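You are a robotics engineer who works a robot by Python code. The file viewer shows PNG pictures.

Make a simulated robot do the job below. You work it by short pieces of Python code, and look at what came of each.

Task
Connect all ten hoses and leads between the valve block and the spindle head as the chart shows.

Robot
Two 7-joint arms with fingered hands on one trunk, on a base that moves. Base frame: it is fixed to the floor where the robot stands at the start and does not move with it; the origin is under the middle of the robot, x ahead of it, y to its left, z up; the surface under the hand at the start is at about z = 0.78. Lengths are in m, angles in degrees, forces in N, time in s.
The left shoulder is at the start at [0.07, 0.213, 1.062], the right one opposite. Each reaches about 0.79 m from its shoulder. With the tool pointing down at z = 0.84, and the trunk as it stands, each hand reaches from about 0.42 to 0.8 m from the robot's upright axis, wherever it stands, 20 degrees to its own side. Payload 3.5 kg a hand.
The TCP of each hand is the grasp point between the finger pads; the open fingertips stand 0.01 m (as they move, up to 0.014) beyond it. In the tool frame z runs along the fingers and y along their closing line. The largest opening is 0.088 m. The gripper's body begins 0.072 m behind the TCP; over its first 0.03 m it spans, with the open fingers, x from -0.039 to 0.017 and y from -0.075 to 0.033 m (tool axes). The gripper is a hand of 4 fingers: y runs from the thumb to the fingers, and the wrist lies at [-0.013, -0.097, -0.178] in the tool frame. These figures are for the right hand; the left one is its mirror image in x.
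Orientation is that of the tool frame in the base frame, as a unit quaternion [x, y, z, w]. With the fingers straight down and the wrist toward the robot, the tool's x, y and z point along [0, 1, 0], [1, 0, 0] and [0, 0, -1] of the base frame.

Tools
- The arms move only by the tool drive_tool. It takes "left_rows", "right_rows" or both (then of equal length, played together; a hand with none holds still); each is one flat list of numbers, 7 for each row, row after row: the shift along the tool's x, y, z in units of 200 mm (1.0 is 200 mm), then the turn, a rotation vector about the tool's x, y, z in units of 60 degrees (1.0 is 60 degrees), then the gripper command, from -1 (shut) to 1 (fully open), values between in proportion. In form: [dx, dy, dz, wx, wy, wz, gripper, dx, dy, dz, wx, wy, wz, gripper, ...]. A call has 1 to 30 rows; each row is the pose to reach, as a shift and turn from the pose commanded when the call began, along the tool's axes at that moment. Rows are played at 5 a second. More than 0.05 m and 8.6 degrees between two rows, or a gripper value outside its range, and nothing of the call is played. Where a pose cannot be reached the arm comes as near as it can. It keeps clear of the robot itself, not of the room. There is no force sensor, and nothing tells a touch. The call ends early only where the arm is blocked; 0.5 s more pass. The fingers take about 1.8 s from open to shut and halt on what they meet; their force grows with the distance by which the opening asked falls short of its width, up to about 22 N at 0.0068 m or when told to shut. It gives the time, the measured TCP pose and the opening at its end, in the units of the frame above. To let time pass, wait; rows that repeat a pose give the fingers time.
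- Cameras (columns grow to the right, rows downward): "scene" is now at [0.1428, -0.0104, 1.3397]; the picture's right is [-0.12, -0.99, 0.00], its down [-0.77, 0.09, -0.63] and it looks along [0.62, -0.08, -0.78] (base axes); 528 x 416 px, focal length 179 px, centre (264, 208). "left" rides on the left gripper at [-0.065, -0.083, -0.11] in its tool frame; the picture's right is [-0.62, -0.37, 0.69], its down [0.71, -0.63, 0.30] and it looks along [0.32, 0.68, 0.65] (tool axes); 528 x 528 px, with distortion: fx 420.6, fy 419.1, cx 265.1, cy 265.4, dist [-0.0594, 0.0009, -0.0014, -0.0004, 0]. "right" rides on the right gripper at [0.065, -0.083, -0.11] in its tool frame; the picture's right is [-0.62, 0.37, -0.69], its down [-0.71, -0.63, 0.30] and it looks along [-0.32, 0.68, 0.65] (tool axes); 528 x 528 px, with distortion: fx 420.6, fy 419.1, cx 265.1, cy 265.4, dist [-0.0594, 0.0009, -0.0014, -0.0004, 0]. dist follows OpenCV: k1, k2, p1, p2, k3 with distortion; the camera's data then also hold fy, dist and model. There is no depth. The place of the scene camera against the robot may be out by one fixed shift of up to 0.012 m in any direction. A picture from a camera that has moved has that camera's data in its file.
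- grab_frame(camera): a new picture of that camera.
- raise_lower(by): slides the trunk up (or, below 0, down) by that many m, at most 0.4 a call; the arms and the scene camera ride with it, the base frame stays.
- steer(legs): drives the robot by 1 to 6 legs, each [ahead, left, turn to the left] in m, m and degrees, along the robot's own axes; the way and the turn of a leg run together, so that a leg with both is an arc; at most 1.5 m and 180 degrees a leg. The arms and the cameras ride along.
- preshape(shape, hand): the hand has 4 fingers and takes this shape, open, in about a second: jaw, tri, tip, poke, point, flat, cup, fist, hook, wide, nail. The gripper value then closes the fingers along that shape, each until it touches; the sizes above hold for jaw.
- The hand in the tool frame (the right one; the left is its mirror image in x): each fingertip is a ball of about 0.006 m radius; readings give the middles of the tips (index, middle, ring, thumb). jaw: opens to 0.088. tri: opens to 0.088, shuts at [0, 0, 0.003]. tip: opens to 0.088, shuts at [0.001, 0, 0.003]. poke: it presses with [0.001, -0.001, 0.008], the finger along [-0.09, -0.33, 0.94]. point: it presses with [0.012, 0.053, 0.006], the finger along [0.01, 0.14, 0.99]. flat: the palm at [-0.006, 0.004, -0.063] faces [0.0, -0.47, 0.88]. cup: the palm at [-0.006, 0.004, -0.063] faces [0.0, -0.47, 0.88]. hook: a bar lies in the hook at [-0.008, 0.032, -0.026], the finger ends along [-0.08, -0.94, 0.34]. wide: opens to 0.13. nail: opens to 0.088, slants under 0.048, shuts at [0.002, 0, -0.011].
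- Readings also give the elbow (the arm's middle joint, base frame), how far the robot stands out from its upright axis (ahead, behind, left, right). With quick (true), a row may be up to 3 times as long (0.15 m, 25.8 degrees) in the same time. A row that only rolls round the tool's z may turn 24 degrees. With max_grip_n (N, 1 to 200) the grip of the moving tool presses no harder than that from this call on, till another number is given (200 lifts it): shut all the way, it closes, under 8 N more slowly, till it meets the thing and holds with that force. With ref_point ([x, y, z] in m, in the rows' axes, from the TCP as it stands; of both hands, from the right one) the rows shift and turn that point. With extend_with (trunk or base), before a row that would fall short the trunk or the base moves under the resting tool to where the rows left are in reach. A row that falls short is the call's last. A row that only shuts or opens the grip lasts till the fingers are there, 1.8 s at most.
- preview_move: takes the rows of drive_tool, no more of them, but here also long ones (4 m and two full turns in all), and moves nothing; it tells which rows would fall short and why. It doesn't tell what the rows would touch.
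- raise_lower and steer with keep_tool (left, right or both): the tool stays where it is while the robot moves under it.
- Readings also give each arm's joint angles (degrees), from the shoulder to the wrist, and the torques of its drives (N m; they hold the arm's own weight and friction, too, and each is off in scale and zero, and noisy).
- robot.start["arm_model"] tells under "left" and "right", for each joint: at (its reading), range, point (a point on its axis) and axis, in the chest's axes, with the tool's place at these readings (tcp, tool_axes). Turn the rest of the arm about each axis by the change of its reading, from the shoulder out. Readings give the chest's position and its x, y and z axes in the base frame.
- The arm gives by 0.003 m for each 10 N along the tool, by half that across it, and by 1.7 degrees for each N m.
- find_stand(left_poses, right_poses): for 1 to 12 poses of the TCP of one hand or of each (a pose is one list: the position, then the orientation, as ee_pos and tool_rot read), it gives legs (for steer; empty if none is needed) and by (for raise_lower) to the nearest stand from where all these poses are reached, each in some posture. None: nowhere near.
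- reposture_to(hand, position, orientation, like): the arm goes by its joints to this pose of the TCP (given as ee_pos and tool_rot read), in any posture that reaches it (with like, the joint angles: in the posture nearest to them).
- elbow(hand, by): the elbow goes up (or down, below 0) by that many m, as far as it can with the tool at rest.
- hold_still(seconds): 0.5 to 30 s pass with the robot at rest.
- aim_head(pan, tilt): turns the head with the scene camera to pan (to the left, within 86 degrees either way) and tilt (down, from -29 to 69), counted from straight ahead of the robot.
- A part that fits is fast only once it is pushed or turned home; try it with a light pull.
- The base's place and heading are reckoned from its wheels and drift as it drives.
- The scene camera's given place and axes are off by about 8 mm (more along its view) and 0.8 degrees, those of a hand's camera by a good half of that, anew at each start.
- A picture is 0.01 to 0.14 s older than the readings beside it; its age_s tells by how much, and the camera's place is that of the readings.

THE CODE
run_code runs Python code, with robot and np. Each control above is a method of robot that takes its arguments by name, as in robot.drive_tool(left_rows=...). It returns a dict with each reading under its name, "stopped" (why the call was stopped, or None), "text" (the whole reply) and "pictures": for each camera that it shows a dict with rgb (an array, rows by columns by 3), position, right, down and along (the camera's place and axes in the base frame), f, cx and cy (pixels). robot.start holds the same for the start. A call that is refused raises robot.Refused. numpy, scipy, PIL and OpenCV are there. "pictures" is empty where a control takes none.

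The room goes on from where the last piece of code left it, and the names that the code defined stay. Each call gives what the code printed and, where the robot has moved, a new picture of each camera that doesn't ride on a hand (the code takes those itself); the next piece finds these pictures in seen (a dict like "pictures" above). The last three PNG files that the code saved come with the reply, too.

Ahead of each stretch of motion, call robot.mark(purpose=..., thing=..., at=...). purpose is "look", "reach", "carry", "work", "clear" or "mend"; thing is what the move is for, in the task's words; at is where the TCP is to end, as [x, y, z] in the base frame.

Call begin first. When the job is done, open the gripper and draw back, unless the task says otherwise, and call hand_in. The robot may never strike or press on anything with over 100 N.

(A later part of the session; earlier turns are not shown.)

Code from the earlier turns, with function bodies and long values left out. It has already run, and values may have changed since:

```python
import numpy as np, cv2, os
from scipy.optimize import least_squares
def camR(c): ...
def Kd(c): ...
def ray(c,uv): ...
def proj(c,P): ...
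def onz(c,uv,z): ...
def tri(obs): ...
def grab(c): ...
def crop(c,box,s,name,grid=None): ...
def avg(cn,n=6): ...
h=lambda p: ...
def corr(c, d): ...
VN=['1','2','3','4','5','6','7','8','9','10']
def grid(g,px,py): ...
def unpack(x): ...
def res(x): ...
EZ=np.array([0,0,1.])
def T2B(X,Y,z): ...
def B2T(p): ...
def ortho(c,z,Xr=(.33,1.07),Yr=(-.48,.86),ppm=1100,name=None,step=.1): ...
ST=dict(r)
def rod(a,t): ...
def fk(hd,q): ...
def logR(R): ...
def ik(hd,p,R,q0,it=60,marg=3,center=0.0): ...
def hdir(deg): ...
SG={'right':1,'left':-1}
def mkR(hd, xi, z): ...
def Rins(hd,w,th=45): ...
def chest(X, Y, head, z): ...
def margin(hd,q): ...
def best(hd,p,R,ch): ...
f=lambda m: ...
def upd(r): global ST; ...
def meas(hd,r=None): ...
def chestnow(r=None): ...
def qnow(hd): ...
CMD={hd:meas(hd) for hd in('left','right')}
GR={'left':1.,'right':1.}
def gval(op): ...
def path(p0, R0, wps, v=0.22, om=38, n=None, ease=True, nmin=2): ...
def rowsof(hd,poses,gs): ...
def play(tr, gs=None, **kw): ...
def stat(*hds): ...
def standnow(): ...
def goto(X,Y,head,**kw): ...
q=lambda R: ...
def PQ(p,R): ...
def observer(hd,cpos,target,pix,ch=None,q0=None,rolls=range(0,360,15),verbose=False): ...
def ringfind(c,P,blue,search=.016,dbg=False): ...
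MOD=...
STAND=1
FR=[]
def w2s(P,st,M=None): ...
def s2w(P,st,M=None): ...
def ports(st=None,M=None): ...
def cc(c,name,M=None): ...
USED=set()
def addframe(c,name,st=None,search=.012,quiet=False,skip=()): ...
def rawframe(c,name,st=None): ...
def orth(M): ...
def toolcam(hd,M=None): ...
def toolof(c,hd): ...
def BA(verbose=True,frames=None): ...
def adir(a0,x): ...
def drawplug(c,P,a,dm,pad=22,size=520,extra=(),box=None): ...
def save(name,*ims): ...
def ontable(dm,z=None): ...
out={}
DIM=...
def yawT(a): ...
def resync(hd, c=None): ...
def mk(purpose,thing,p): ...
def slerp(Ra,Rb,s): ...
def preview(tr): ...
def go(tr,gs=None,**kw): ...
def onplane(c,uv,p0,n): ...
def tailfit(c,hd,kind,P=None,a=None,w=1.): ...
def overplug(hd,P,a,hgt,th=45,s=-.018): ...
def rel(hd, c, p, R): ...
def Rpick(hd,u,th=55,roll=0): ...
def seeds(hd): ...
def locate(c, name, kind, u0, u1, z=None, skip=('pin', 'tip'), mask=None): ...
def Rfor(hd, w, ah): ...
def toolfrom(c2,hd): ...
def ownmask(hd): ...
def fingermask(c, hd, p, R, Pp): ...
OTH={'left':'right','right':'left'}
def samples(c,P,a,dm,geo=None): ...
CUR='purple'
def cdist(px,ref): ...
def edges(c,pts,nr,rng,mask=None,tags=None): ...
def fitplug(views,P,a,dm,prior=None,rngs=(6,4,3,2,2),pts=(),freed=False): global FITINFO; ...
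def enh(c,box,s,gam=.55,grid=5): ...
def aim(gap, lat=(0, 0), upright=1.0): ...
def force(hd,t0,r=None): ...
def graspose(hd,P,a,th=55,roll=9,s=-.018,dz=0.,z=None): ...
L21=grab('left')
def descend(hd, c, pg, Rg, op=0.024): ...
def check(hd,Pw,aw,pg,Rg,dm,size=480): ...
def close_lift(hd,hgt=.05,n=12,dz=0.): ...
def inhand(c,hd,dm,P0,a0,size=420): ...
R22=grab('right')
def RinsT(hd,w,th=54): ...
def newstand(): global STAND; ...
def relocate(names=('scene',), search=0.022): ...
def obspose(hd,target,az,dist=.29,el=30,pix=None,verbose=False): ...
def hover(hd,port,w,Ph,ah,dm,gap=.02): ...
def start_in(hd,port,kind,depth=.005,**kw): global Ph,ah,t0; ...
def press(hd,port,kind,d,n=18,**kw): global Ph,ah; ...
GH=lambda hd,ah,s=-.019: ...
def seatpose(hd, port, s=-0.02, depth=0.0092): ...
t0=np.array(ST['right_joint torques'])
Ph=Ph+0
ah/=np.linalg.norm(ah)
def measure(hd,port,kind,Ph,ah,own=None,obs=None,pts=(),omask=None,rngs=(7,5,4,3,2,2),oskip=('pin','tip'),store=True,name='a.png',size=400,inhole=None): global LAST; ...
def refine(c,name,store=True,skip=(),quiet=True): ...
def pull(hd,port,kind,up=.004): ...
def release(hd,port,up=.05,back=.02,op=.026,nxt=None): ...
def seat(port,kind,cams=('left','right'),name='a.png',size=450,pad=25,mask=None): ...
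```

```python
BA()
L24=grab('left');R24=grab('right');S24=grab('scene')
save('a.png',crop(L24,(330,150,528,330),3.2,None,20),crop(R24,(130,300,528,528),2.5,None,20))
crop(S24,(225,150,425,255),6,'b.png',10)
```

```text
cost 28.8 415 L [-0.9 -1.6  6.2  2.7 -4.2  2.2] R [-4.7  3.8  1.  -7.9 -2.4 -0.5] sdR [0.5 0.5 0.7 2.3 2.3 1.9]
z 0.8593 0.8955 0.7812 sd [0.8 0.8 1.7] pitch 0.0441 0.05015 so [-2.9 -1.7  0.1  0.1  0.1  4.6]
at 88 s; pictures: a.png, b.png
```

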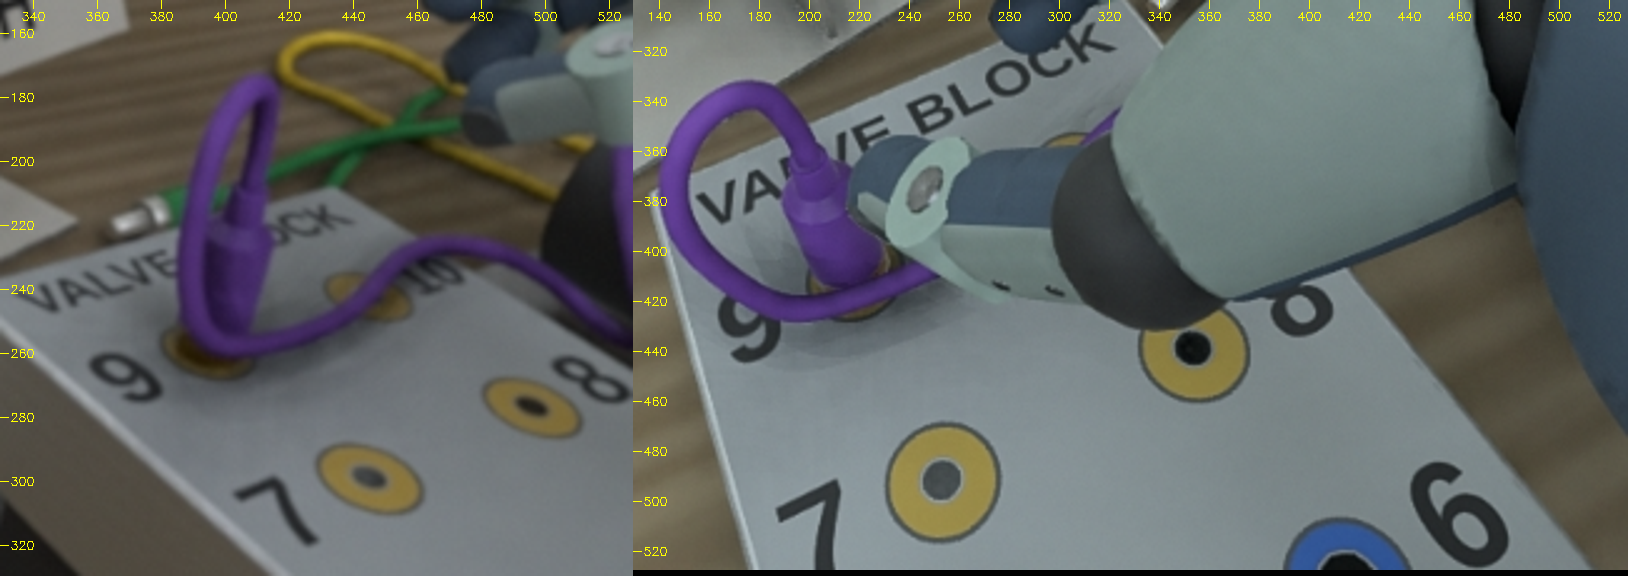

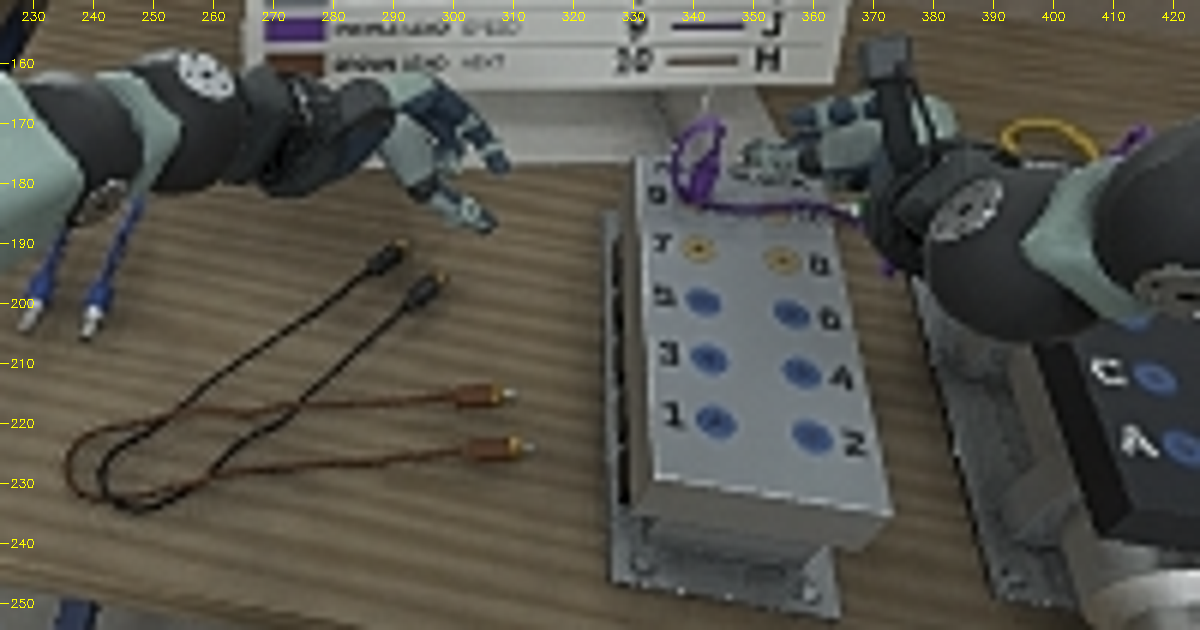

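```python
tc=toolcam('right')
for nm,u,x in [('idx dip',(276,270),.0065),('idx pip',(327,236),.0065),('idx mcp',(410,215),.0065),('th ip',(264,358),0),('th mp',(332,378),0),('th base',(430,325),0)]:
    print(nm,onplane(tc,u,np.array([x,0,0]),np.array([1.,0,0])))
HS=np.array([[.0065,.019,.003,.0065],[.0065,.025,-.007,.008],[.0065,.034,-.022,.009],[.0065,.036,-.036,.009],[.0065,.036,-.05,.012],
 [-.0075,.019,.003,.0065],[-.0075,.025,-.007,.008],[-.0075,.034,-.022,.009],[-.0075,.036,-.036,.009],[-.0075,.036,-.05,.012],
 [-.022,.022,-.027,.009],[-.022,.004,-.032,.008],[-.022,.03,-.04,.009],[-.025,.03,-.055,.013],
 [0,-.019,.002,.007],[0,-.024,-.01,.009],[0,-.027,-.025,.008],[0,-.03,-.04,.011],[0,-.034,-.062,.018],
 [-.02,.012,-.072,.019],[-.02,-.02,-.088,.019],[0,.015,-.07,.019],[-.013,-.055,-.12,.038],[-.013,-.097,-.178,.045],[.068,-.088,-.116,.018]])
def spheres(hd,p,R): return p+(HS[:,:3]*[SG[hd],1,1])@R.T,HS[:,3]
def clear_ins(hd,port,w,occ,th=55,H=.055):
    Pp=ports();a_h=np.array([-np.sin(np.radians(th))*SG[hd],0,np.cos(np.radians(th))]);R=Rfor(hd,w,a_h);p=Pp[port]-R@GH(hd,a_h,-.017)
    C,r_=spheres(hd,p,R);best_=9
    for k in occ:
        d=C-Pp[k];dh=np.hypot(d[:,0],d[:,1])
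        best_=min(best_,(np.hypot(np.maximum(dh-.0072,0),np.maximum(d[:,2]-.03,0))-r_).min(),(np.hypot(dh,np.maximum(d[:,2]-H,0))-r_-.003).min())
    if port in VN:
        T=np.array([B2T(c) for c in C]);b=B2T(Pp['E'])
        dd=np.linalg.norm(np.maximum(np.abs(T-[b[0]-.003,b[1]-.025,.84])-[.13,.056,.056],0),axis=1)-r_;best_=min(best_,dd.min())
    return best_
ws=list(range(-15,136,15));print('w      ',' '.join('%3d'%w for w in ws))
for nb in ['1','2','3','5','6','7','8']:
    print('4 vs',nb,' ',' '.join('%3d'%min(99,1e3*clear_ins('right','4',w,[nb])) for w in ws)) if nb in'12356' else None
for nb in 'ABCDFGH': print('E vs',nb,' ',' '.join('%3d'%min(99,1e3*clear_ins('right','E',w,[nb])) for w in ws))
for nb in 'ABCDEGH': print('F vs',nb,' ',' '.join('%3d'%min(99,1e3*clear_ins('right','F',w,[nb])) for w in ws))
for nb in ['','J','G','E','C']: print('6 vs',nb or '-',' ',' '.join('%3d'%min(99,1e3*clear_ins('right','6',w,[nb] if nb else [])) for w in ws))
```

```text
idx dip [0.0065 0.0272 0.0034]
idx pip [ 0.0065  0.0372 -0.019 ]
idx mcp [ 0.0065  0.027  -0.0552]
th ip [ 0.     -0.0143 -0.0063]
th mp [ 0.     -0.0271 -0.0381]
th base [ 0.     -0.0159 -0.0631]
w       -15   0  15  30  45  60  75  90 105 120 135
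4 vs 1   -16  -1  15  25  30  35  17   6   3   2   4
4 vs 2    -8  -8   1  -6  -8  -2   3   6   3   2   4
4 vs 3     9  13  18  22  26  31  17   6   3   2   4
4 vs 5    38  41  45  50  49  36  17   6   3   2   4
4 vs 6    30  32  26  21  16  12   8   3  -2  -9  -9
E vs A    -6  -2 -18  -1   9  23  39  50  54  59  63
E vs B    21  11   5   1  -8 -10   5  29  49  63  67
E vs C    -8  -8   1  -6  -8  -2   3   7  13  16  20
E vs D     8  -1 -10 -15 -10   0 -13  -9   7  20  28
E vs F    13   8   0  -7  -9  -9  -9  -5   0  -7  -7
E vs G    30  32  26  21  16  12   8   3  -2  -9  -9
E vs H    41  37  33  27  18  12   2  -7 -13 -15  -3
F vs A    -8 -11   4  28  49  63  67  73  76  80  85
F vs B    -6  -2 -18  -1   9  23  39  50  54  59  63
F vs C   -16  -1  15  25  30  35  39  43  48  52  51
F vs D    -8  -8   1  -6  -8  -2   3   7  13  16  20
F vs E     9  13  18  22  26  31  35  37  32  27  22
F vs G    38  41  45  50  54  49  43  39  35  30  22
F vs H    30  32  26  21  16  12   8   3  -2  -9  -9
6 vs -    90  80  69  58  49  35  17   6   3   2   4
6 vs J    90  80  69  58  49  35  17   6   3   2   4
6 vs G    90  80  69  58  49  35  17   6   3   2 -22
6 vs E    90  80  69  58  49  35  17   6   3 -18   1
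6 vs C    90  80  69  58  49  35  17   6 -22   0   4
at 88 s; pictures: none, as the robot has not moved
```

```python
CH0,CH1,CH2=T2B(.813,.222,.857),T2B(.728,.642,.857),T2B(.964,.254,1.114)
def roomdist(C,r_):
    Pp=ports();T=np.array([B2T(c) for c in C]);out={}
    for nm,k in(('valve','5'),('spindle','E')):
        b=B2T(Pp[k]);out[nm]=(np.linalg.norm(np.maximum(np.abs(T-[b[0]-.003,b[1]-.025,b[2]-.06])-[.128,.055,.06],0),axis=1)-r_).min()
    out['table']=np.where(T[:,0]>.33,T[:,2]-r_-MOD['zt'],1).min()
    e1=(CH1-CH0);e2=CH2-CH0;e2=e2-e1*(e2@e1)/(e1@e1);D=C-w2s(CH0,STAND)
    out['chart']=(np.linalg.norm(D-np.clip(D@e1/(e1@e1),0,1)[:,None]*e1-np.clip(D@e2/(e2@e2),-.25,1)[:,None]*e2,axis=1)-r_).min()
    if USED: out['plugs']=min((np.hypot(np.maximum(np.hypot(*(C-Pp[k])[:,:2].T)-.0072,0),np.maximum((C-Pp[k])[:,2]-.036,0))-r_).min() for k in USED)
    return out
def armspheres(hd,p,R,qq):
    c,Rc=chestnow();P=fk(hd,qq)[2]@Rc.T+c;C,r_=spheres(hd,p,R)
    ex=[P[3]+(P[4]-P[3])*s for s in(0,.33,.66,1)]+[P[5]]
    return np.vstack([C,ex]),np.r_[r_,[.06,.05,.05,.05,.048]]
def clearance(tr,show=True):
    N=max(len(v) for v in tr.values());qs={hd:qnow(hd) for hd in CMD};c,Rc=chestnow();worst={}
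    for i in range(N):
        S_={}
        for hd in CMD:
            p,R=tr[hd][min(i,len(tr[hd])-1)] if hd in tr else CMD[hd]
            qs[hd],e=ik(hd,Rc.T@(p-c),Rc.T@R,qs[hd],marg=0);S_[hd]=armspheres(hd,p,R,qs[hd])
            if hd in tr:
                for k,v in roomdist(*S_[hd]).items():
                    k=hd[0]+'-'+k
                    if v<worst.get(k,(9,))[0]:worst[k]=(v,i)
        v=(np.linalg.norm(S_['left'][0][:,None]-S_['right'][0][None],axis=2)-S_['left'][1][:,None]-S_['right'][1][None]).min()
        if v<worst.get('arms',(9,))[0]:worst['arms']=(v,i)
    if show:print('rows',N,'near:',{k:(round(v*1e3),i) for k,(v,i) in worst.items() if v<.03})
    return worst
def go(tr,gs=None,tol=-.002,**kw):
    w=clearance(tr)
    if min(v for v,i in w.values())<tol: raise RuntimeError('too near')
    if not preview(tr): raise RuntimeError('out of reach')
    return play(tr,gs,**kw)
CUR='brown';dm=DIM['lead']
P,a=w2s(out['br1'][0],STAND),out['br1'][1];P[2]=MOD['zt']+.0072
pg,Rg=graspose('right',P,a);p1=pg+[0,0,.04];R0_=CMD['right'][1]
pl2=CMD['left'][0]+T2B(0,.23,.10)
mk('reach','brown lead',p1)
pr=path(*CMD['right'],[(T2B(.58,.36,.98),slerp(R0_,Rg,.35)),(p1+T2B(0,0,.07),slerp(R0_,Rg,.85)),(p1,Rg)],v=.2)
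r=go({'right':pr,'left':path(*CMD['left'],[(pl2,CMD['left'][1])],n=9)},{'right':[gval(.024)]});stat()
def look(hd,P,a,kind,extra=(),rngs=(14,10,6,4,3,2),flat=True,pad=45,size=520):
    global RC
    RC=grab(hd);c=cc(RC,hd);dm=DIM[kind]
    P,a=fitplug([(c,None,['pin','tip'])]+[(e,None,['pin','tip']) for e in extra],P,a,dm,ontable(dm) if flat else None,rngs=rngs)
    print('plug',B2T(P),'u',round(yawT(a),1),'pitch',round(np.degrees(np.arcsin(a[2])),1),FITINFO);save('a.png',crop(RC,(0,0,528,528),1,None,50),drawplug(c,P,a,dm,pad,size));return P,a
P,a=look('right',P,a,'lead')
```

```text
rows 16 near: {}
left T [0.5898 0.6944 1.0081] err mm [ 0.5 -1.2  0.6] deg 0.14 open 0.033 q [105.2, 18.9, 61.6, 47.5, 2.2, -48.9, -15.2] elb [0.21 0.86 1.12]
right T [0.532  0.4543 0.8322] err mm [-0.4  1.2  0.9] deg 0.19 open 0.0244 q [125.3, -11.5, 26.9, 105.3, 63.7, 12.5, 13.4] elb [0.31 0.44 1.2 ]
plug [0.5367 0.4347 0.7879] u -74.5 pitch -0.8 [48]
at 93 s; pictures: scene, a.png
```

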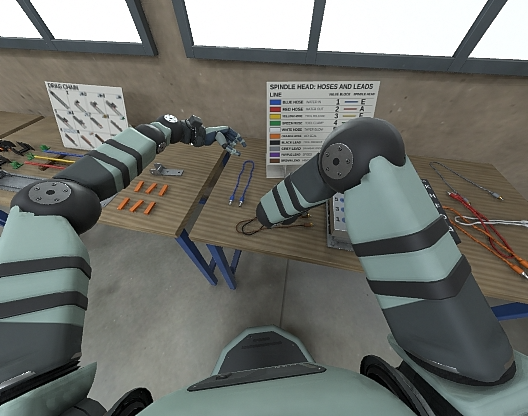

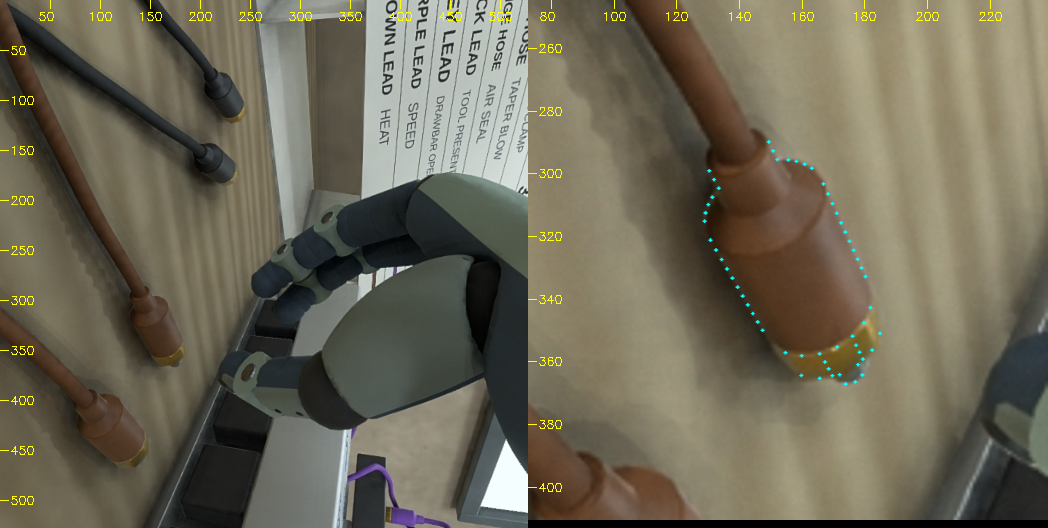

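```python
def pick(hd,P,a,kind,s=-.0185,op=.024,th=55,roll=9,hgt=.06,n=12,z=None):
    global Ph,ah
    dm=DIM[kind];pg,Rg=graspose(hd,P,a,th,roll,s,z=z);mk('reach',CUR+' '+kind,pg)
    descend(hd,RC,pg,Rg,op);Ph,ah,d,im=check(hd,P,a,pg,Rg,dm,400)
    if np.linalg.norm(d)>.0035 or FITINFO[0]<14: save('a.png',im);raise RuntimeError('off plan')
    p1,R1_=CMD[hd];cor=np.array([0,0,np.clip(d[2],-.0015,.002)])+a*np.clip(d@a,-.003,.003)
    mv=np.linalg.norm(cor)>.0008;p1=p1+cor*mv
    r=play({hd:[(p1,R1_)]*(2 if mv else 1)},{hd:[GR[hd],-1] if mv else [-1]},max_grip_n=n)
    mk('carry',CUR+' '+kind,p1+[0,0,hgt])
    r=play({hd:[(p1,R1_)]+path(p1,R1_,[(p1+[0,0,hgt],R1_)],v=.09)});print('opening',r[hd+'_opening'])
    Ph,ah,im2=inhand(grab(hd),hd,dm,Ph-Rg.T@cor*mv,ah,400);save('a.png',im,im2)
pick('right',P,a,'lead')
```

```text
plug off plan T mm [-2.5  1.  -0.3] [24]
opening 0.0044
axis at grip [ 0.5 -2.   5.6] theta 51.5 [22]
at 97 s; pictures: scene, a.png
```

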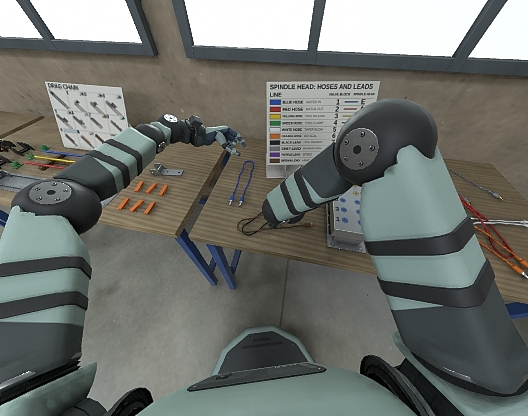

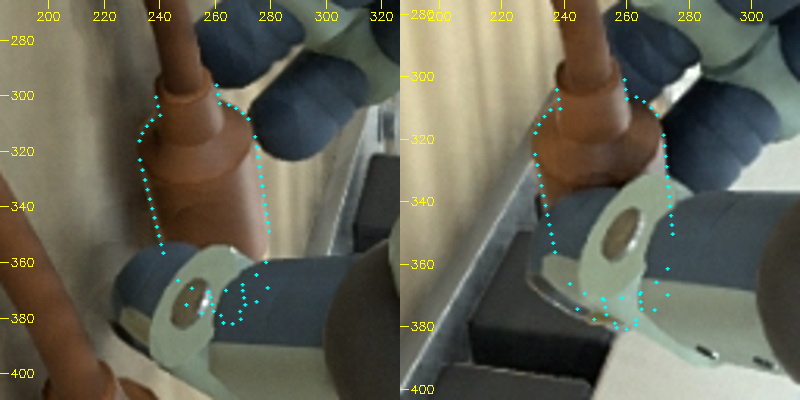

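```python
print(ST['right_fingertips'],ST['right_opening'])
R25=grab('right');L25=grab('left');p,R=toolof(R25,'right');u=proj(cc(L25,'left'),p);print(u)
save('a.png',crop(R25,(200,260,330,390),5,None,10),crop(R22,(200,260,330,390),5,None,10))
```

```text
[[0.0071, 0.0103, 0.0038], [-0.0079, 0.0091, 0.0044], [-0.0215, -0.0044, -0.0546], [-0.0015, -0.0103, 0.0029]] 0.0044
[576.1201 437.4197]
at 97 s; pictures: a.png
```

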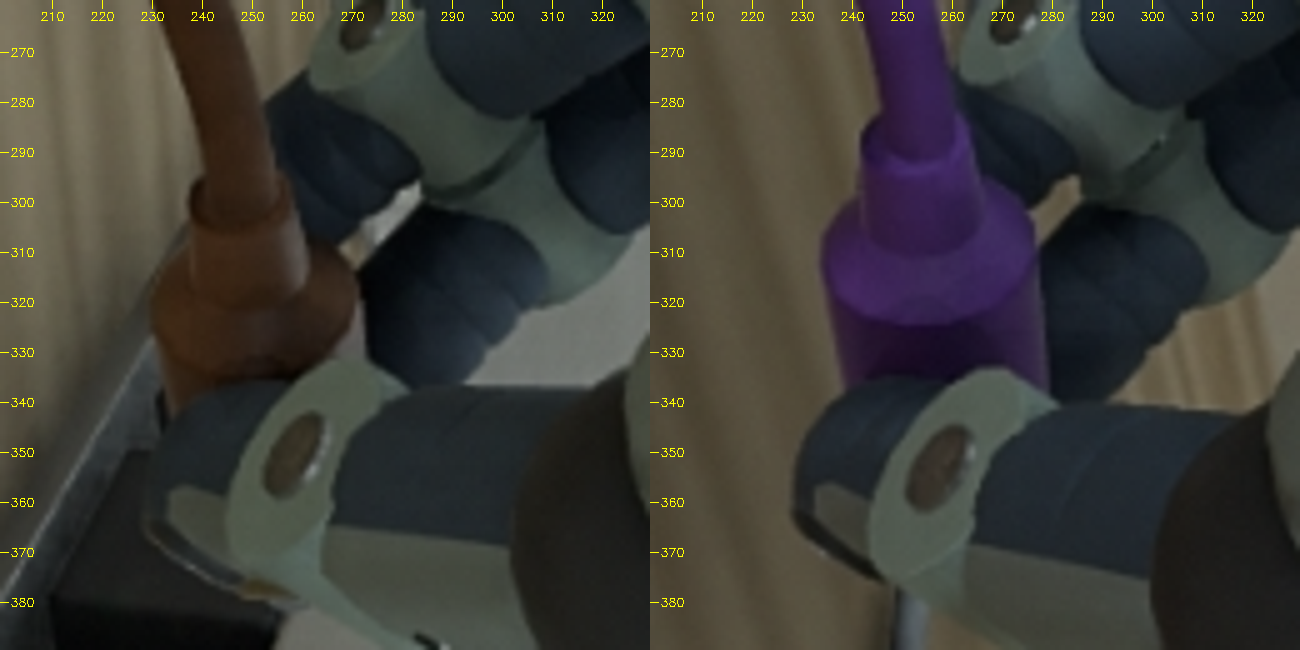

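```python
def graspose(hd,P,a,th=55,roll=9,s=-.018,dz=0.,z=None):
    sg=SG[hd];e=-EZ+a*a[2];e/=np.linalg.norm(e);t=np.radians(th)
    R=rod(a,np.radians(roll)*sg)@mkR(hd,-a*np.sin(t)+e*np.cos(t),a*np.cos(t)+e*np.sin(t))
    G=np.array([0,-.0005,.0026]);p=P+s*a-R@G
    low=min((p+R@np.array(x))[2] for x in([.0068*sg,.011,.003],[0,-.018,.002],[-.007*sg,.018,.003]))-.0048
    p[2]+=max(0,(z or MOD['zt'])-low)+dz;return p,R
def late(tr,N): return [tr[0]]*0+[CMD_ for CMD_ in []]+tr
def delayed(hd,tr,N): return [CMD[hd]]*max(0,N-len(tr))+tr
Q=ports()['10'];ph,Ri=hover('right','10',55,Ph,ah,dm,.022);po,Ro=obspose('left',Q+[0,0,.015],135,.3,32);R0_=CMD['right'][1]
mk('carry','brown lead to port 10',ph)
pr=path(*CMD['right'],[(T2B(.60,.47,.94),slerp(R0_,Ri,.45)),(T2B(.715,.44,.965),slerp(R0_,Ri,.9)),(T2B(.735,.32,.965),Ri),(T2B(.70,.28,.94),Ri),(ph,Ri)],v=.15)
pl_=delayed('left',path(*CMD['left'],[(po,Ro)],n=10),len(pr))
r=go({'right':pr,'left':pl_});stat()
Ph,ah=measure('right','10','lead',Ph,ah)
save('b.png',LAST['obs']['rgb'],LAST['own']['rgb'])
```

```text
rows 21 near: {}
left T [0.5675 0.41   0.92  ] err mm [ 0.4 -0.5  3. ] deg 0.17 open 0.033 q [100.5, -4.2, 66.8, 66.3, 10.3, -2.0, -3.8] elb [0.25 0.75 1.1 ]
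right T [0.6598 0.2743 0.9113] err mm [-1.  -0.2 -1.2] deg 0.18 open 0.0044 q [142.7, 65.3, 18.0, 102.2, 15.4, 20.1, 7.5] elb [0.27 0.08 1.15]
r:8,10 0.4mm/0.0px l:3,5,6,7,8,10 1.5mm/0.1px tip-port T mm [-0.5 -1.4 18.4] nut gap 28.4 tilt [-2.7 -0.8] in hand [-14.7  -0.8  18. ] [-0.807 -0.002  0.59 ] [22, 40]
at 103 s; pictures: scene, a.png, b.png
```

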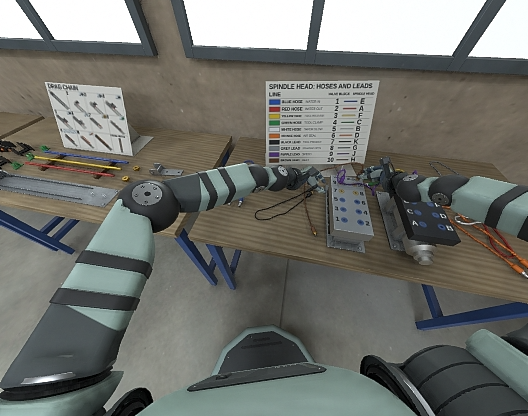

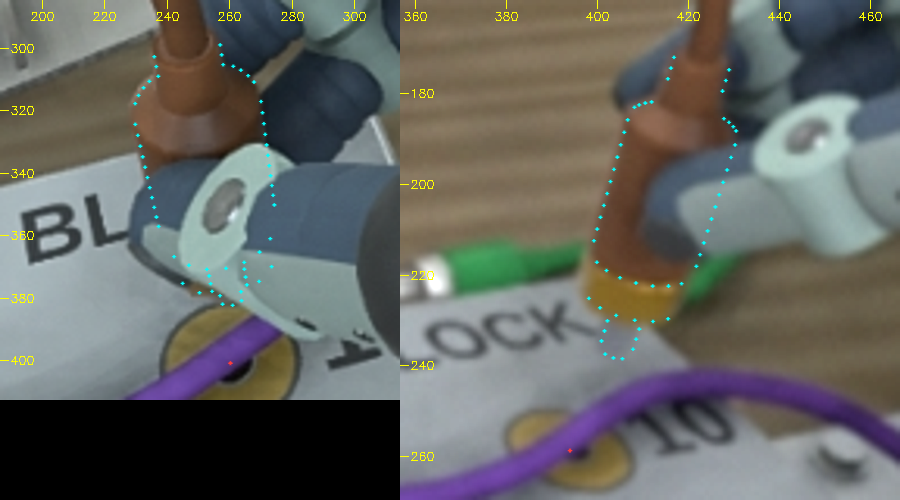

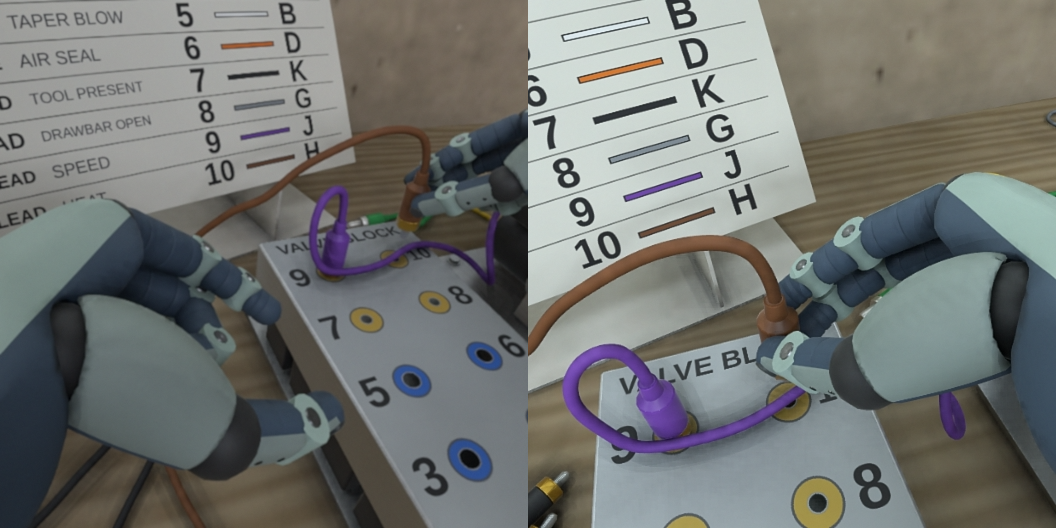

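```python
def curve3(c1,pts1,c2,pts2):
    p2=np.array(pts2,float);t=np.linspace(0,len(p2)-1,200);p2=np.c_[np.interp(t,range(len(p2)),p2[:,0]),np.interp(t,range(len(p2)),p2[:,1])];o=[]
    for u in pts1:
        L=[tri([(c1,u),(c2,v)]) for v in p2];k=int(np.argmin([l[1][0] for l in L]));o.append(L[k][0])
    return np.array(o)
C_=curve3(LAST['co'],[(170,443),(200,429),(230,412),(250,401),(270,391)],LAST['cb'],[(335,271),(358,268),(375,264),(395,255.5),(410,246),(425,243),(445,247)])
print(np.array([B2T(c-Q) for c in C_])*1e3)
```

```text
[[-14.6679  38.617   12.7749]
 [ -9.7231  26.9708   8.0179]
 [ -2.8292  13.8479   2.3375]
 [  1.2803   4.3187  -0.2843]
 [  1.2957  -5.1236   3.5334]]
at 103 s; pictures: none, as the robot has not moved
```

```python
def sweep(hd,pts,v=.04):
    wp=[aim(g,(x,y)) for x,y,g in pts];mk('work','lead lying over the port, pushed aside',wp[-1][0]);tr=[];cur=CMD[hd]
    for w_ in wp: tr+=path(*cur,[w_],v=v,ease=False,nmin=1);cur=w_
    return play({hd:tr})
r=sweep('right',[(.012,0.002,.012),(.012,0.002,.0012),(-.021,-.002,.0012),(-.012,0,.006),(0,0,.007)])
Ph,ah=measure('right','10','lead',Ph,ah)
save('b.png',crop(LAST['obs'],(300,170,528,340),2.5,None),crop(LAST['own'],(100,320,400,528),2,None))
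```

```text
r:8,10 1.1mm/0.0px l:3,5,6,7,8,10 1.5mm/0.1px tip-port T mm [1.2 0.9 7.3] nut gap 17.3 tilt [0.5 0.5] in hand [-14.5  -0.5  18.5] [-0.798  0.005  0.603] [22, 39]
at 106 s; pictures: scene, a.png, b.png
```

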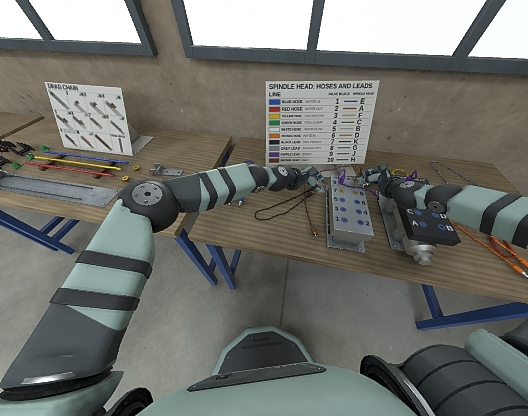

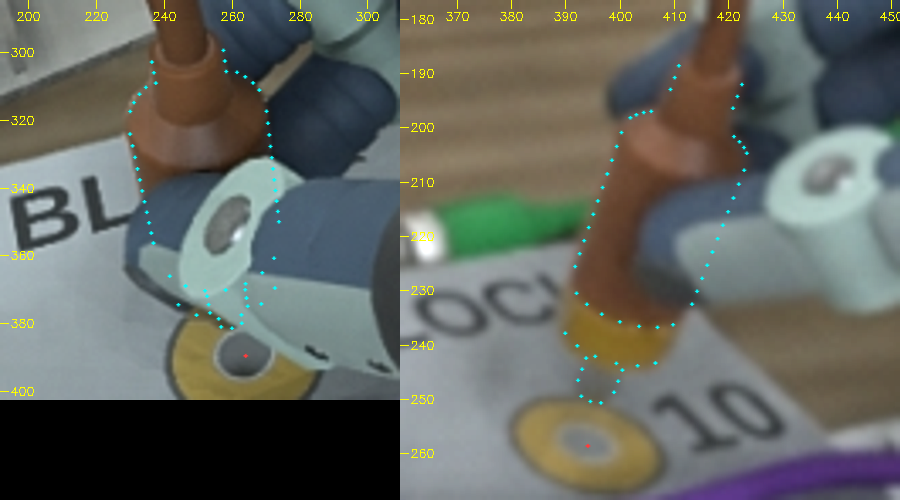

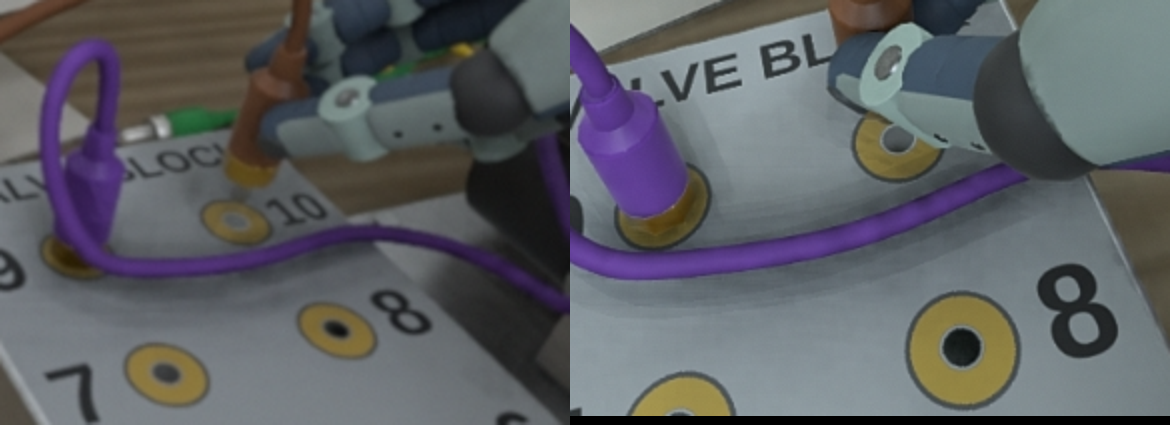

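```python
def press(hd,port,kind,d,n=18,**kw):
    global Ph,ah
    p1,R1_=CMD[hd];p2=p1-[0,0,d]-hdir(yawT(R1_[:,2]))*.08*d;mk('work',CUR+' '+kind+' home in port '+port,p2)
    r=play({hd:path(p1,R1_,[(p2,R1_)],n=max(2,int(d/.003)+1),ease=False)},max_grip_n=n);print('F',force(hd,t0),r[hd+'_opening'])
    Ph,ah=measure(hd,port,kind,Ph,ah,rngs=(6,5,4,3,2,2),store=False,inhole=.001,**kw);print('give',(B2T(LAST['p']-CMD[hd][0])*1e3).round(1))
start_in('right','10','lead')
tipd=B2T(LAST['P']+LAST['a']*dm[0]-LAST['Q'])
if tipd[2]<-.001 and np.hypot(*tipd[:2])<.0018: press('right','10','lead',.016)
```

```text
F [-3.2 -1.9  5.7] 0.0052
r:8 0.8mm/0.0px l:3,5,6,7,8,10 1.5mm/0.1px tip-port T mm [-0.5 -0.  -1.8] nut gap 8.2 tilt [-0.3  1.8] in hand [-13.3  -0.8  18.5] [-0.787 -0.02   0.616] [23, 40]
F [-7.  -5.7 18.5] 0.0056
r:7,8 0.5mm/0.0px l:3,5,6,7,8,10 1.2mm/0.1px tip-port T mm [-0.3  0.5 -8.4] nut gap 1.6 tilt [-2.   3.2] in hand [-12.4  -1.   18.2] [-0.79  -0.067  0.61 ] [22, 40]
give [ 0.1 -0.7  9.1]
at 109 s; pictures: scene, a.png
```

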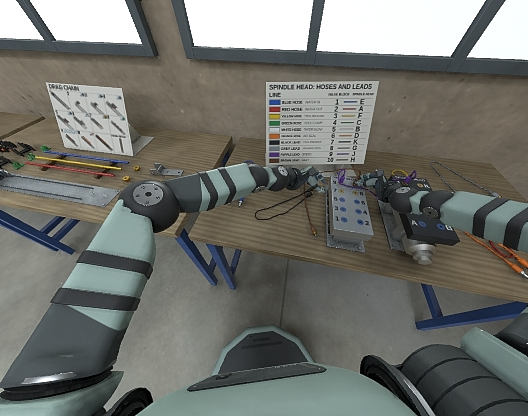

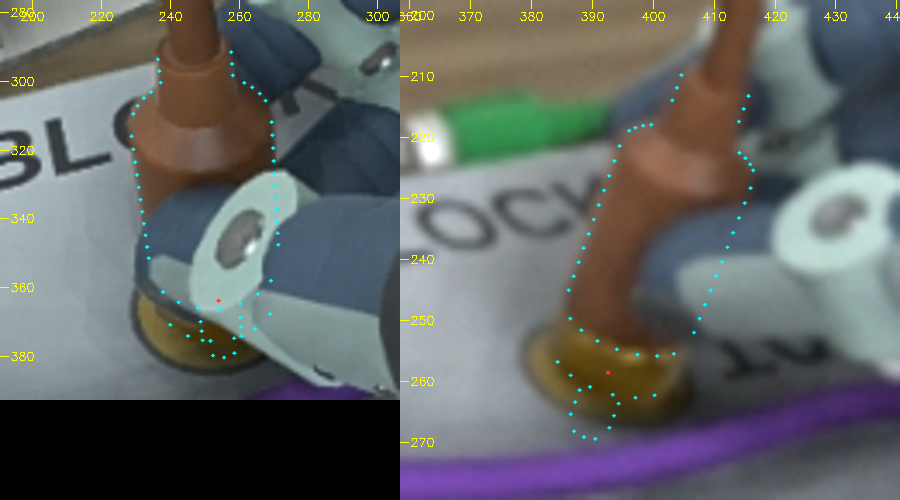

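```python
def heights(c2,port,col,kind='lead',mask=None,Q=None):
    global CUR
    old=CUR;CUR=col;dm=DIM[kind];Q=ports()[port] if Q is None else Q;o=[]
    for skip in(['pin','tip','nut','rear'],['pin','tip','nut','ring']):
        P,a=fitplug([(c2,mask,skip)],Q+[0,0,.001],-EZ,dm,lambda P,a:np.r_[(P-Q)[:2]/.0002,(P[2]-Q[2])/.004,(a+EZ)/.02],rngs=(3,3,2,2));o.append(round((P[2]-Q[2])*1e3,2))
    CUR=old;print(port,'gap by front edge, by rear edge',o);return P,a
keep=STAND;STAND=1;cJ=refine(L21,'left',False);P,a=heights(cJ,'J','purple');QJ=ports()['J'];i1=drawplug(cJ,P,a,dm,8,450,extra=[QJ]);STAND=keep
P,a=heights(LAST['cb'],'9','purple');i2=drawplug(LAST['cb'],P,a,dm,8,450)
P,a=heights(LAST['co'],'9','purple');i3=drawplug(LAST['co'],P,a,dm,12,450)
heights(LAST['cb'],'10','brown')
save('a.png',i1,i2,i3)
```

```text
l:10,G,H,K 0.4mm/0.3px J gap by front edge, by rear edge [np.float64(-0.08), np.float64(1.48)]
9 gap by front edge, by rear edge [np.float64(0.98), np.float64(1.26)]
9 gap by front edge, by rear edge [np.float64(1.7), np.float64(2.51)]
10 gap by front edge, by rear edge [np.float64(1.19), np.float64(2.3)]
at 109 s; pictures: a.png
```

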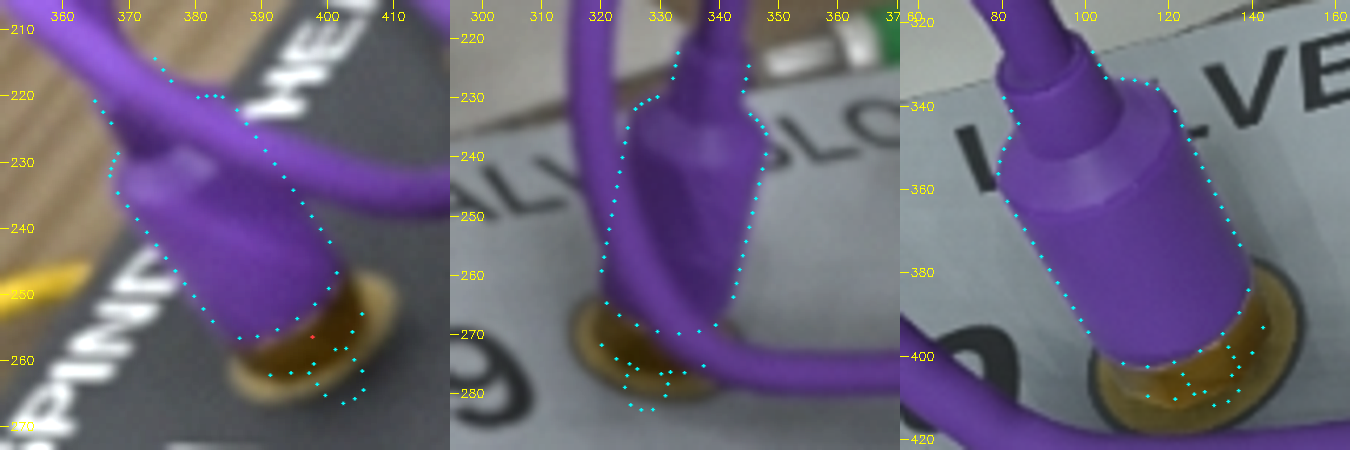

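```python
p1,R1_=CMD['right'];a_=B2T(LAST['a']);p2=p1+T2B(a_[0]*.045,a_[1]*.045,-.003)
r=play({'right':path(p1,R1_,[(p2,R1_)],n=3)});print('F',force('right',t0),r['right_opening'])
Ph,ah=measure('right','10','lead',Ph,ah,rngs=(5,4,3,2,2),store=False,inhole=.001);print('give',(B2T(LAST['p']-CMD['right'][0])*1e3).round(1))
heights(LAST['cb'],'10','brown');
```

```text
F [-2.8 -7.3 13.8] 0.0037
r:7,8 1.5mm/0.0px l:3,5,6,7,8,10 0.7mm/0.2px tip-port T mm [-0.  -0.  -8.7] nut gap 1.3 tilt [-0.  -0.3] in hand [-7.6 -0.2 17.6] [-0.808 -0.001  0.59 ] [24, 40]
give [-0.4 -4.5  7.7]
10 gap by front edge, by rear edge [np.float64(1.34), np.float64(1.32)]
at 110 s; pictures: scene, a.png
```

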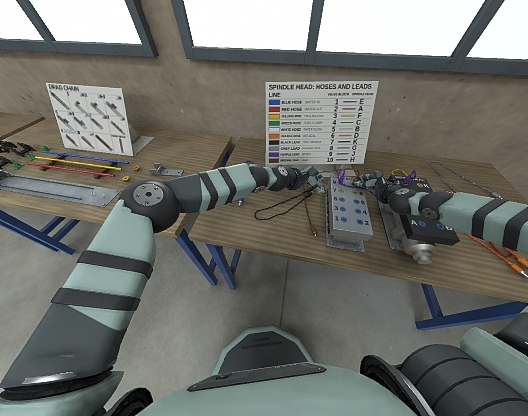

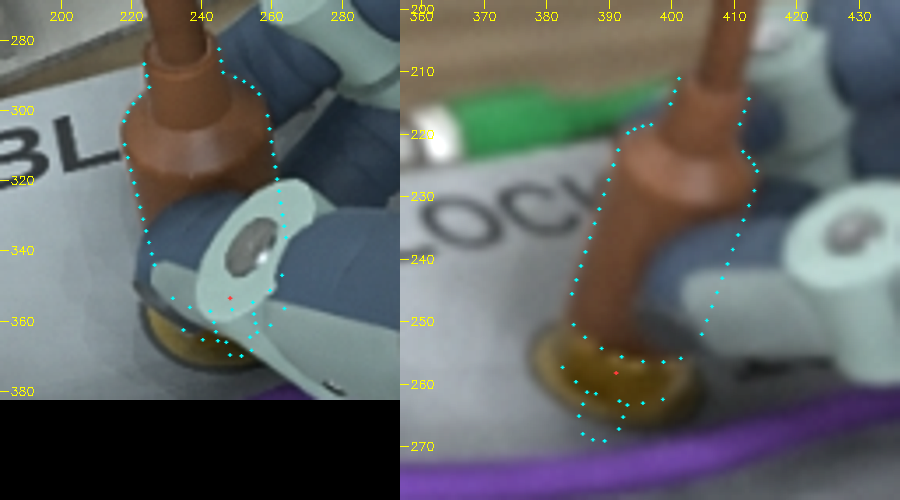

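```python
def pull_release(hd,port,kind,up=.003,lift=.05,back=.03,op=.026):
    p1,R1_=CMD[hd];p2=(p1+LAST['p'])/2;p2[2]=LAST['p'][2]+.0015+up;mk('work',CUR+' '+kind+' in port '+port+', light pull',p2)
    r=play({hd:path(p1,R1_,[(p2,R1_)],n=3)});print('pull F',force(hd,t0))
    return release(hd,port,lift,back,op)
r=pull_release('right','10','lead',.002);V=seat('10','lead',size=380,pad=25)
S26=grab('scene');L26=grab('left');save('b.png',ortho(cc(S26,'scene'),.786,(.36,.86),(.3,.86),1300,None,.05),L26['rgb'])
```

```text
pull F [ 0.7 -2.6  0.1]
l:3,5,6,7,8 0.3mm/0.0px r:7,8 0.5mm/0.0px 10 nut gap 1.0 tilt [-0.7 -0.6] [49, 49]
at 113 s; pictures: scene, a.png, b.png
```

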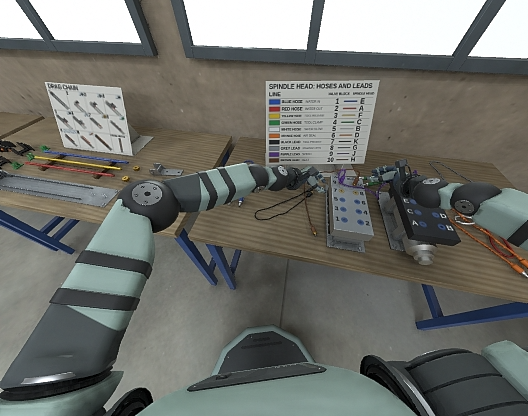

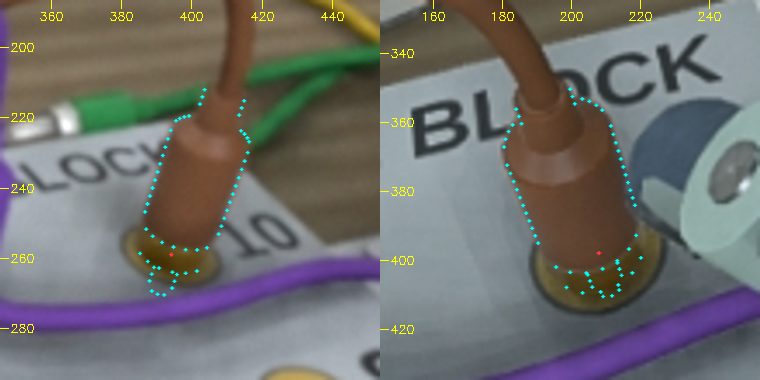

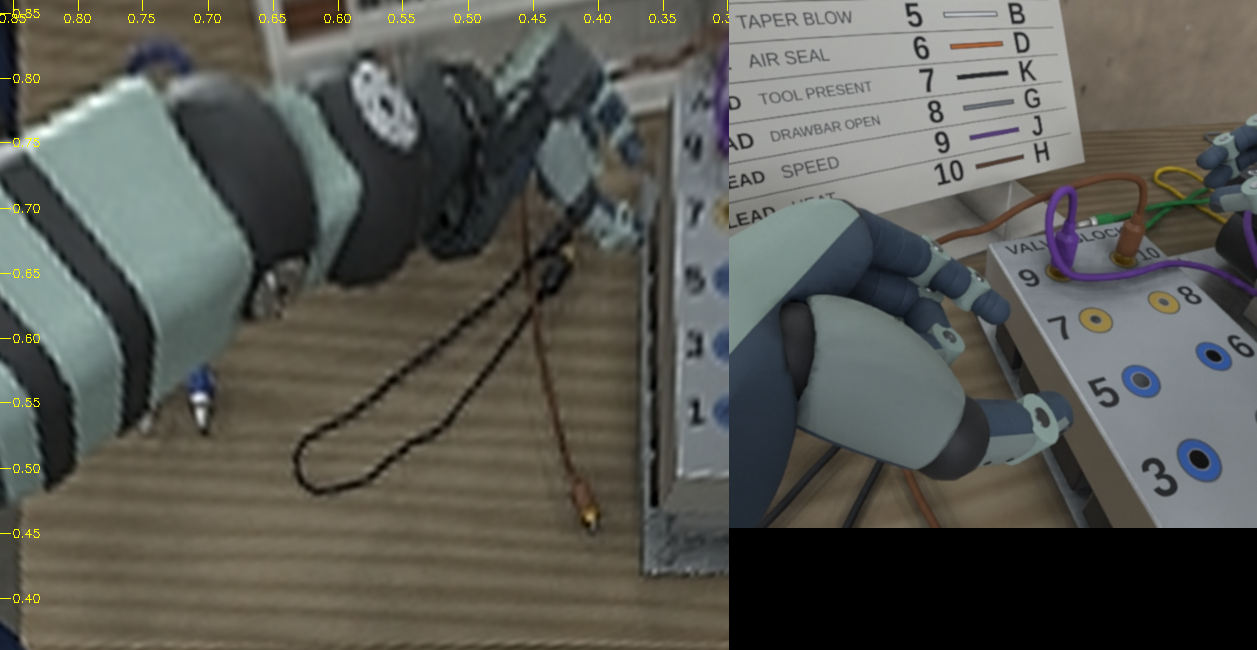

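```python
CUR='black'
a=hdir(-35);P=T2B(.662,.428,MOD['zt']+.0072)
pg,Rg=graspose('right',P,a);p1=pg+[0,0,.045];R0_=CMD['right'][1]
pl2=CMD['left'][0]+T2B(0,.26,.09)
mk('reach','black lead',p1)
pr=path(*CMD['right'],[(T2B(.62,.33,1.0),slerp(R0_,Rg,.3)),(p1+T2B(-.01,0,.08),slerp(R0_,Rg,.9)),(p1,Rg)],v=.2)
r=go({'right':pr,'left':path(*CMD['left'],[(pl2,CMD['left'][1])],n=9)},{'right':[gval(.024)]});stat()
P,a=look('right',P,a,'lead')
```

```text
rows 18 near: {}
left T [0.5667 0.6696 1.0088] err mm [-0.4 -0.9  1.8] deg 0.15 open 0.033 q [111.0, 26.4, 63.2, 70.1, 9.9, -29.4, -11.7] elb [0.18 0.89 1.15]
right T [0.6454 0.4407 0.8367] err mm [-0.8  1.3  1.1] deg 0.27 open 0.0244 q [125.3, 23.7, 16.4, 99.1, 4.3, 26.9, -70.7] elb [0.35 0.26 1.2 ]
plug [0.6617 0.4237 0.7887] u -34.4 pitch -0.3 [40]
at 118 s; pictures: scene, a.png
```

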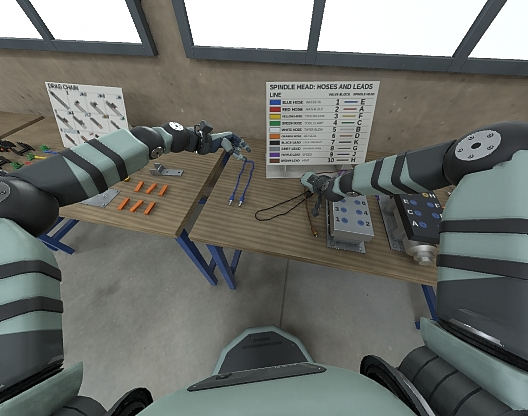

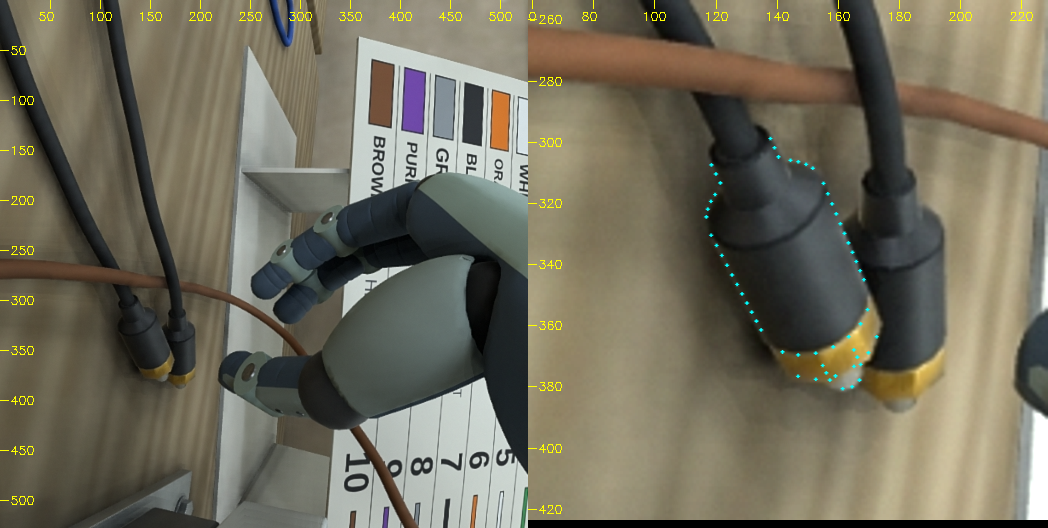

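```python
def topview(c,P,a,pg,Rg,hd,op=.024,half=.06,z=None,name=None,ppm=5000):
    t=B2T(P-.015*a);Xr=(t[0]-half,t[0]+half);Yr=(t[1]-half,t[1]+half);A=ortho(c,(z or MOD['zt'])+.005,Xr,Yr,ppm,None,.02)
    for x in([.0068*SG[hd],op/2+.006,.003],[-.007*SG[hd],op/2+.006,.003],[0,-op/2-.006,.002]):
        q_=B2T(pg+Rg@np.array(x));cv2.circle(A,(int((Yr[1]-q_[1])*ppm),int((Xr[1]-q_[0])*ppm)),int(.0063*ppm),(0,255,255),1,cv2.LINE_AA)
    if name:save(name,A)
    return A
c=cc(RC,'right');P2,a2,im=locate(RC,'right','lead',(179,330),(180,367))
save('a.png',topview(c,P,a,*graspose('right',P,a,s=-.019),'right',.022),topview(c,P2,a2,*graspose('right',P2,a2,s=-.019),'right',.022))
```

```text
plug [0.6928 0.4189 0.7866] u -51.4
at 118 s; pictures: a.png
```

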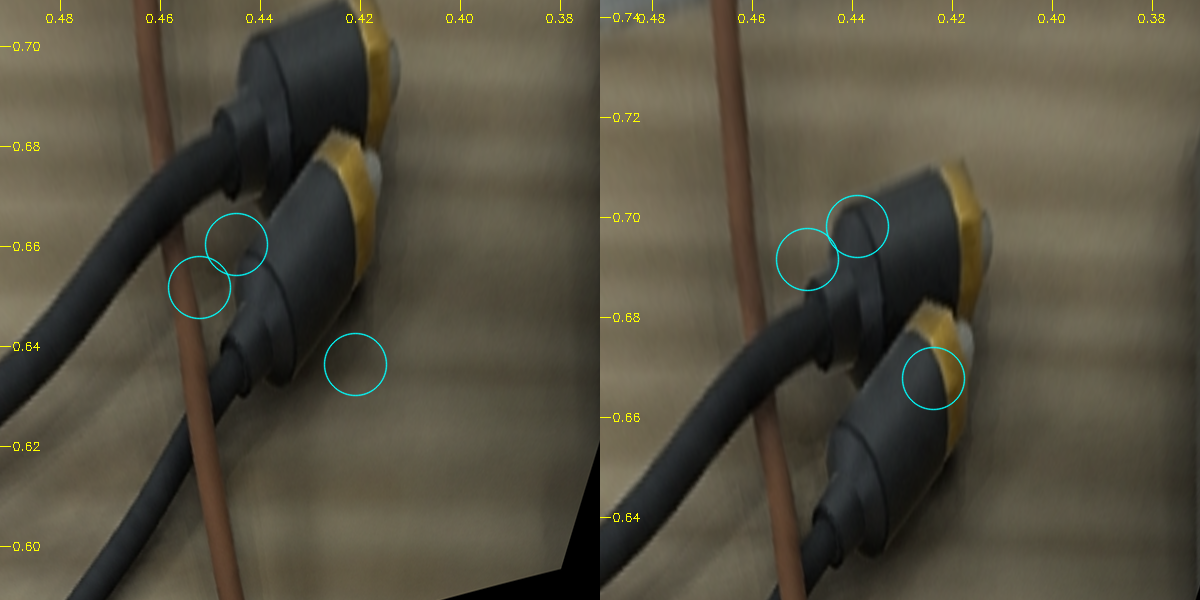

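```python
VIA=None
def descend(hd,c,pg,Rg,op=.024):
    global VIA
    p1,R1_=rel(hd,c,pg,Rg);wp=[(p1+v,R1_) for v in (VIA or [np.array([0,0,.012])])];VIA=None
    return play({hd:path(*CMD[hd],wp+[(p1,R1_)],v=.06)},{hd:[gval(op)]})
VIA=[a*.010+[0,0,.025],a*.006+[0,0,.006]]
pick('right',P,a,'lead',s=-.018,op=.022)
```

```text
plug off plan T mm [ 0.  -2.4  1.4] [13]
Traceback (most recent call last):
  File "code67", line 7, in <module>
    pick('right',P,a,'lead',s=-.018,op=.022)
    ~~~~^^^^^^^^^^^^^^^^^^^^^^^^^^^^^^^^^^^^
  File "code56", line 5, in pick
    if np.linalg.norm(d)>.0035 or FITINFO[0]<14: save('a.png',im);raise RuntimeError('off plan')
                                                                  ^^^^^^^^^^^^^^^^^^^^^^^^^^^^^^
RuntimeError: off plan
at 120 s; pictures: scene, a.png
```

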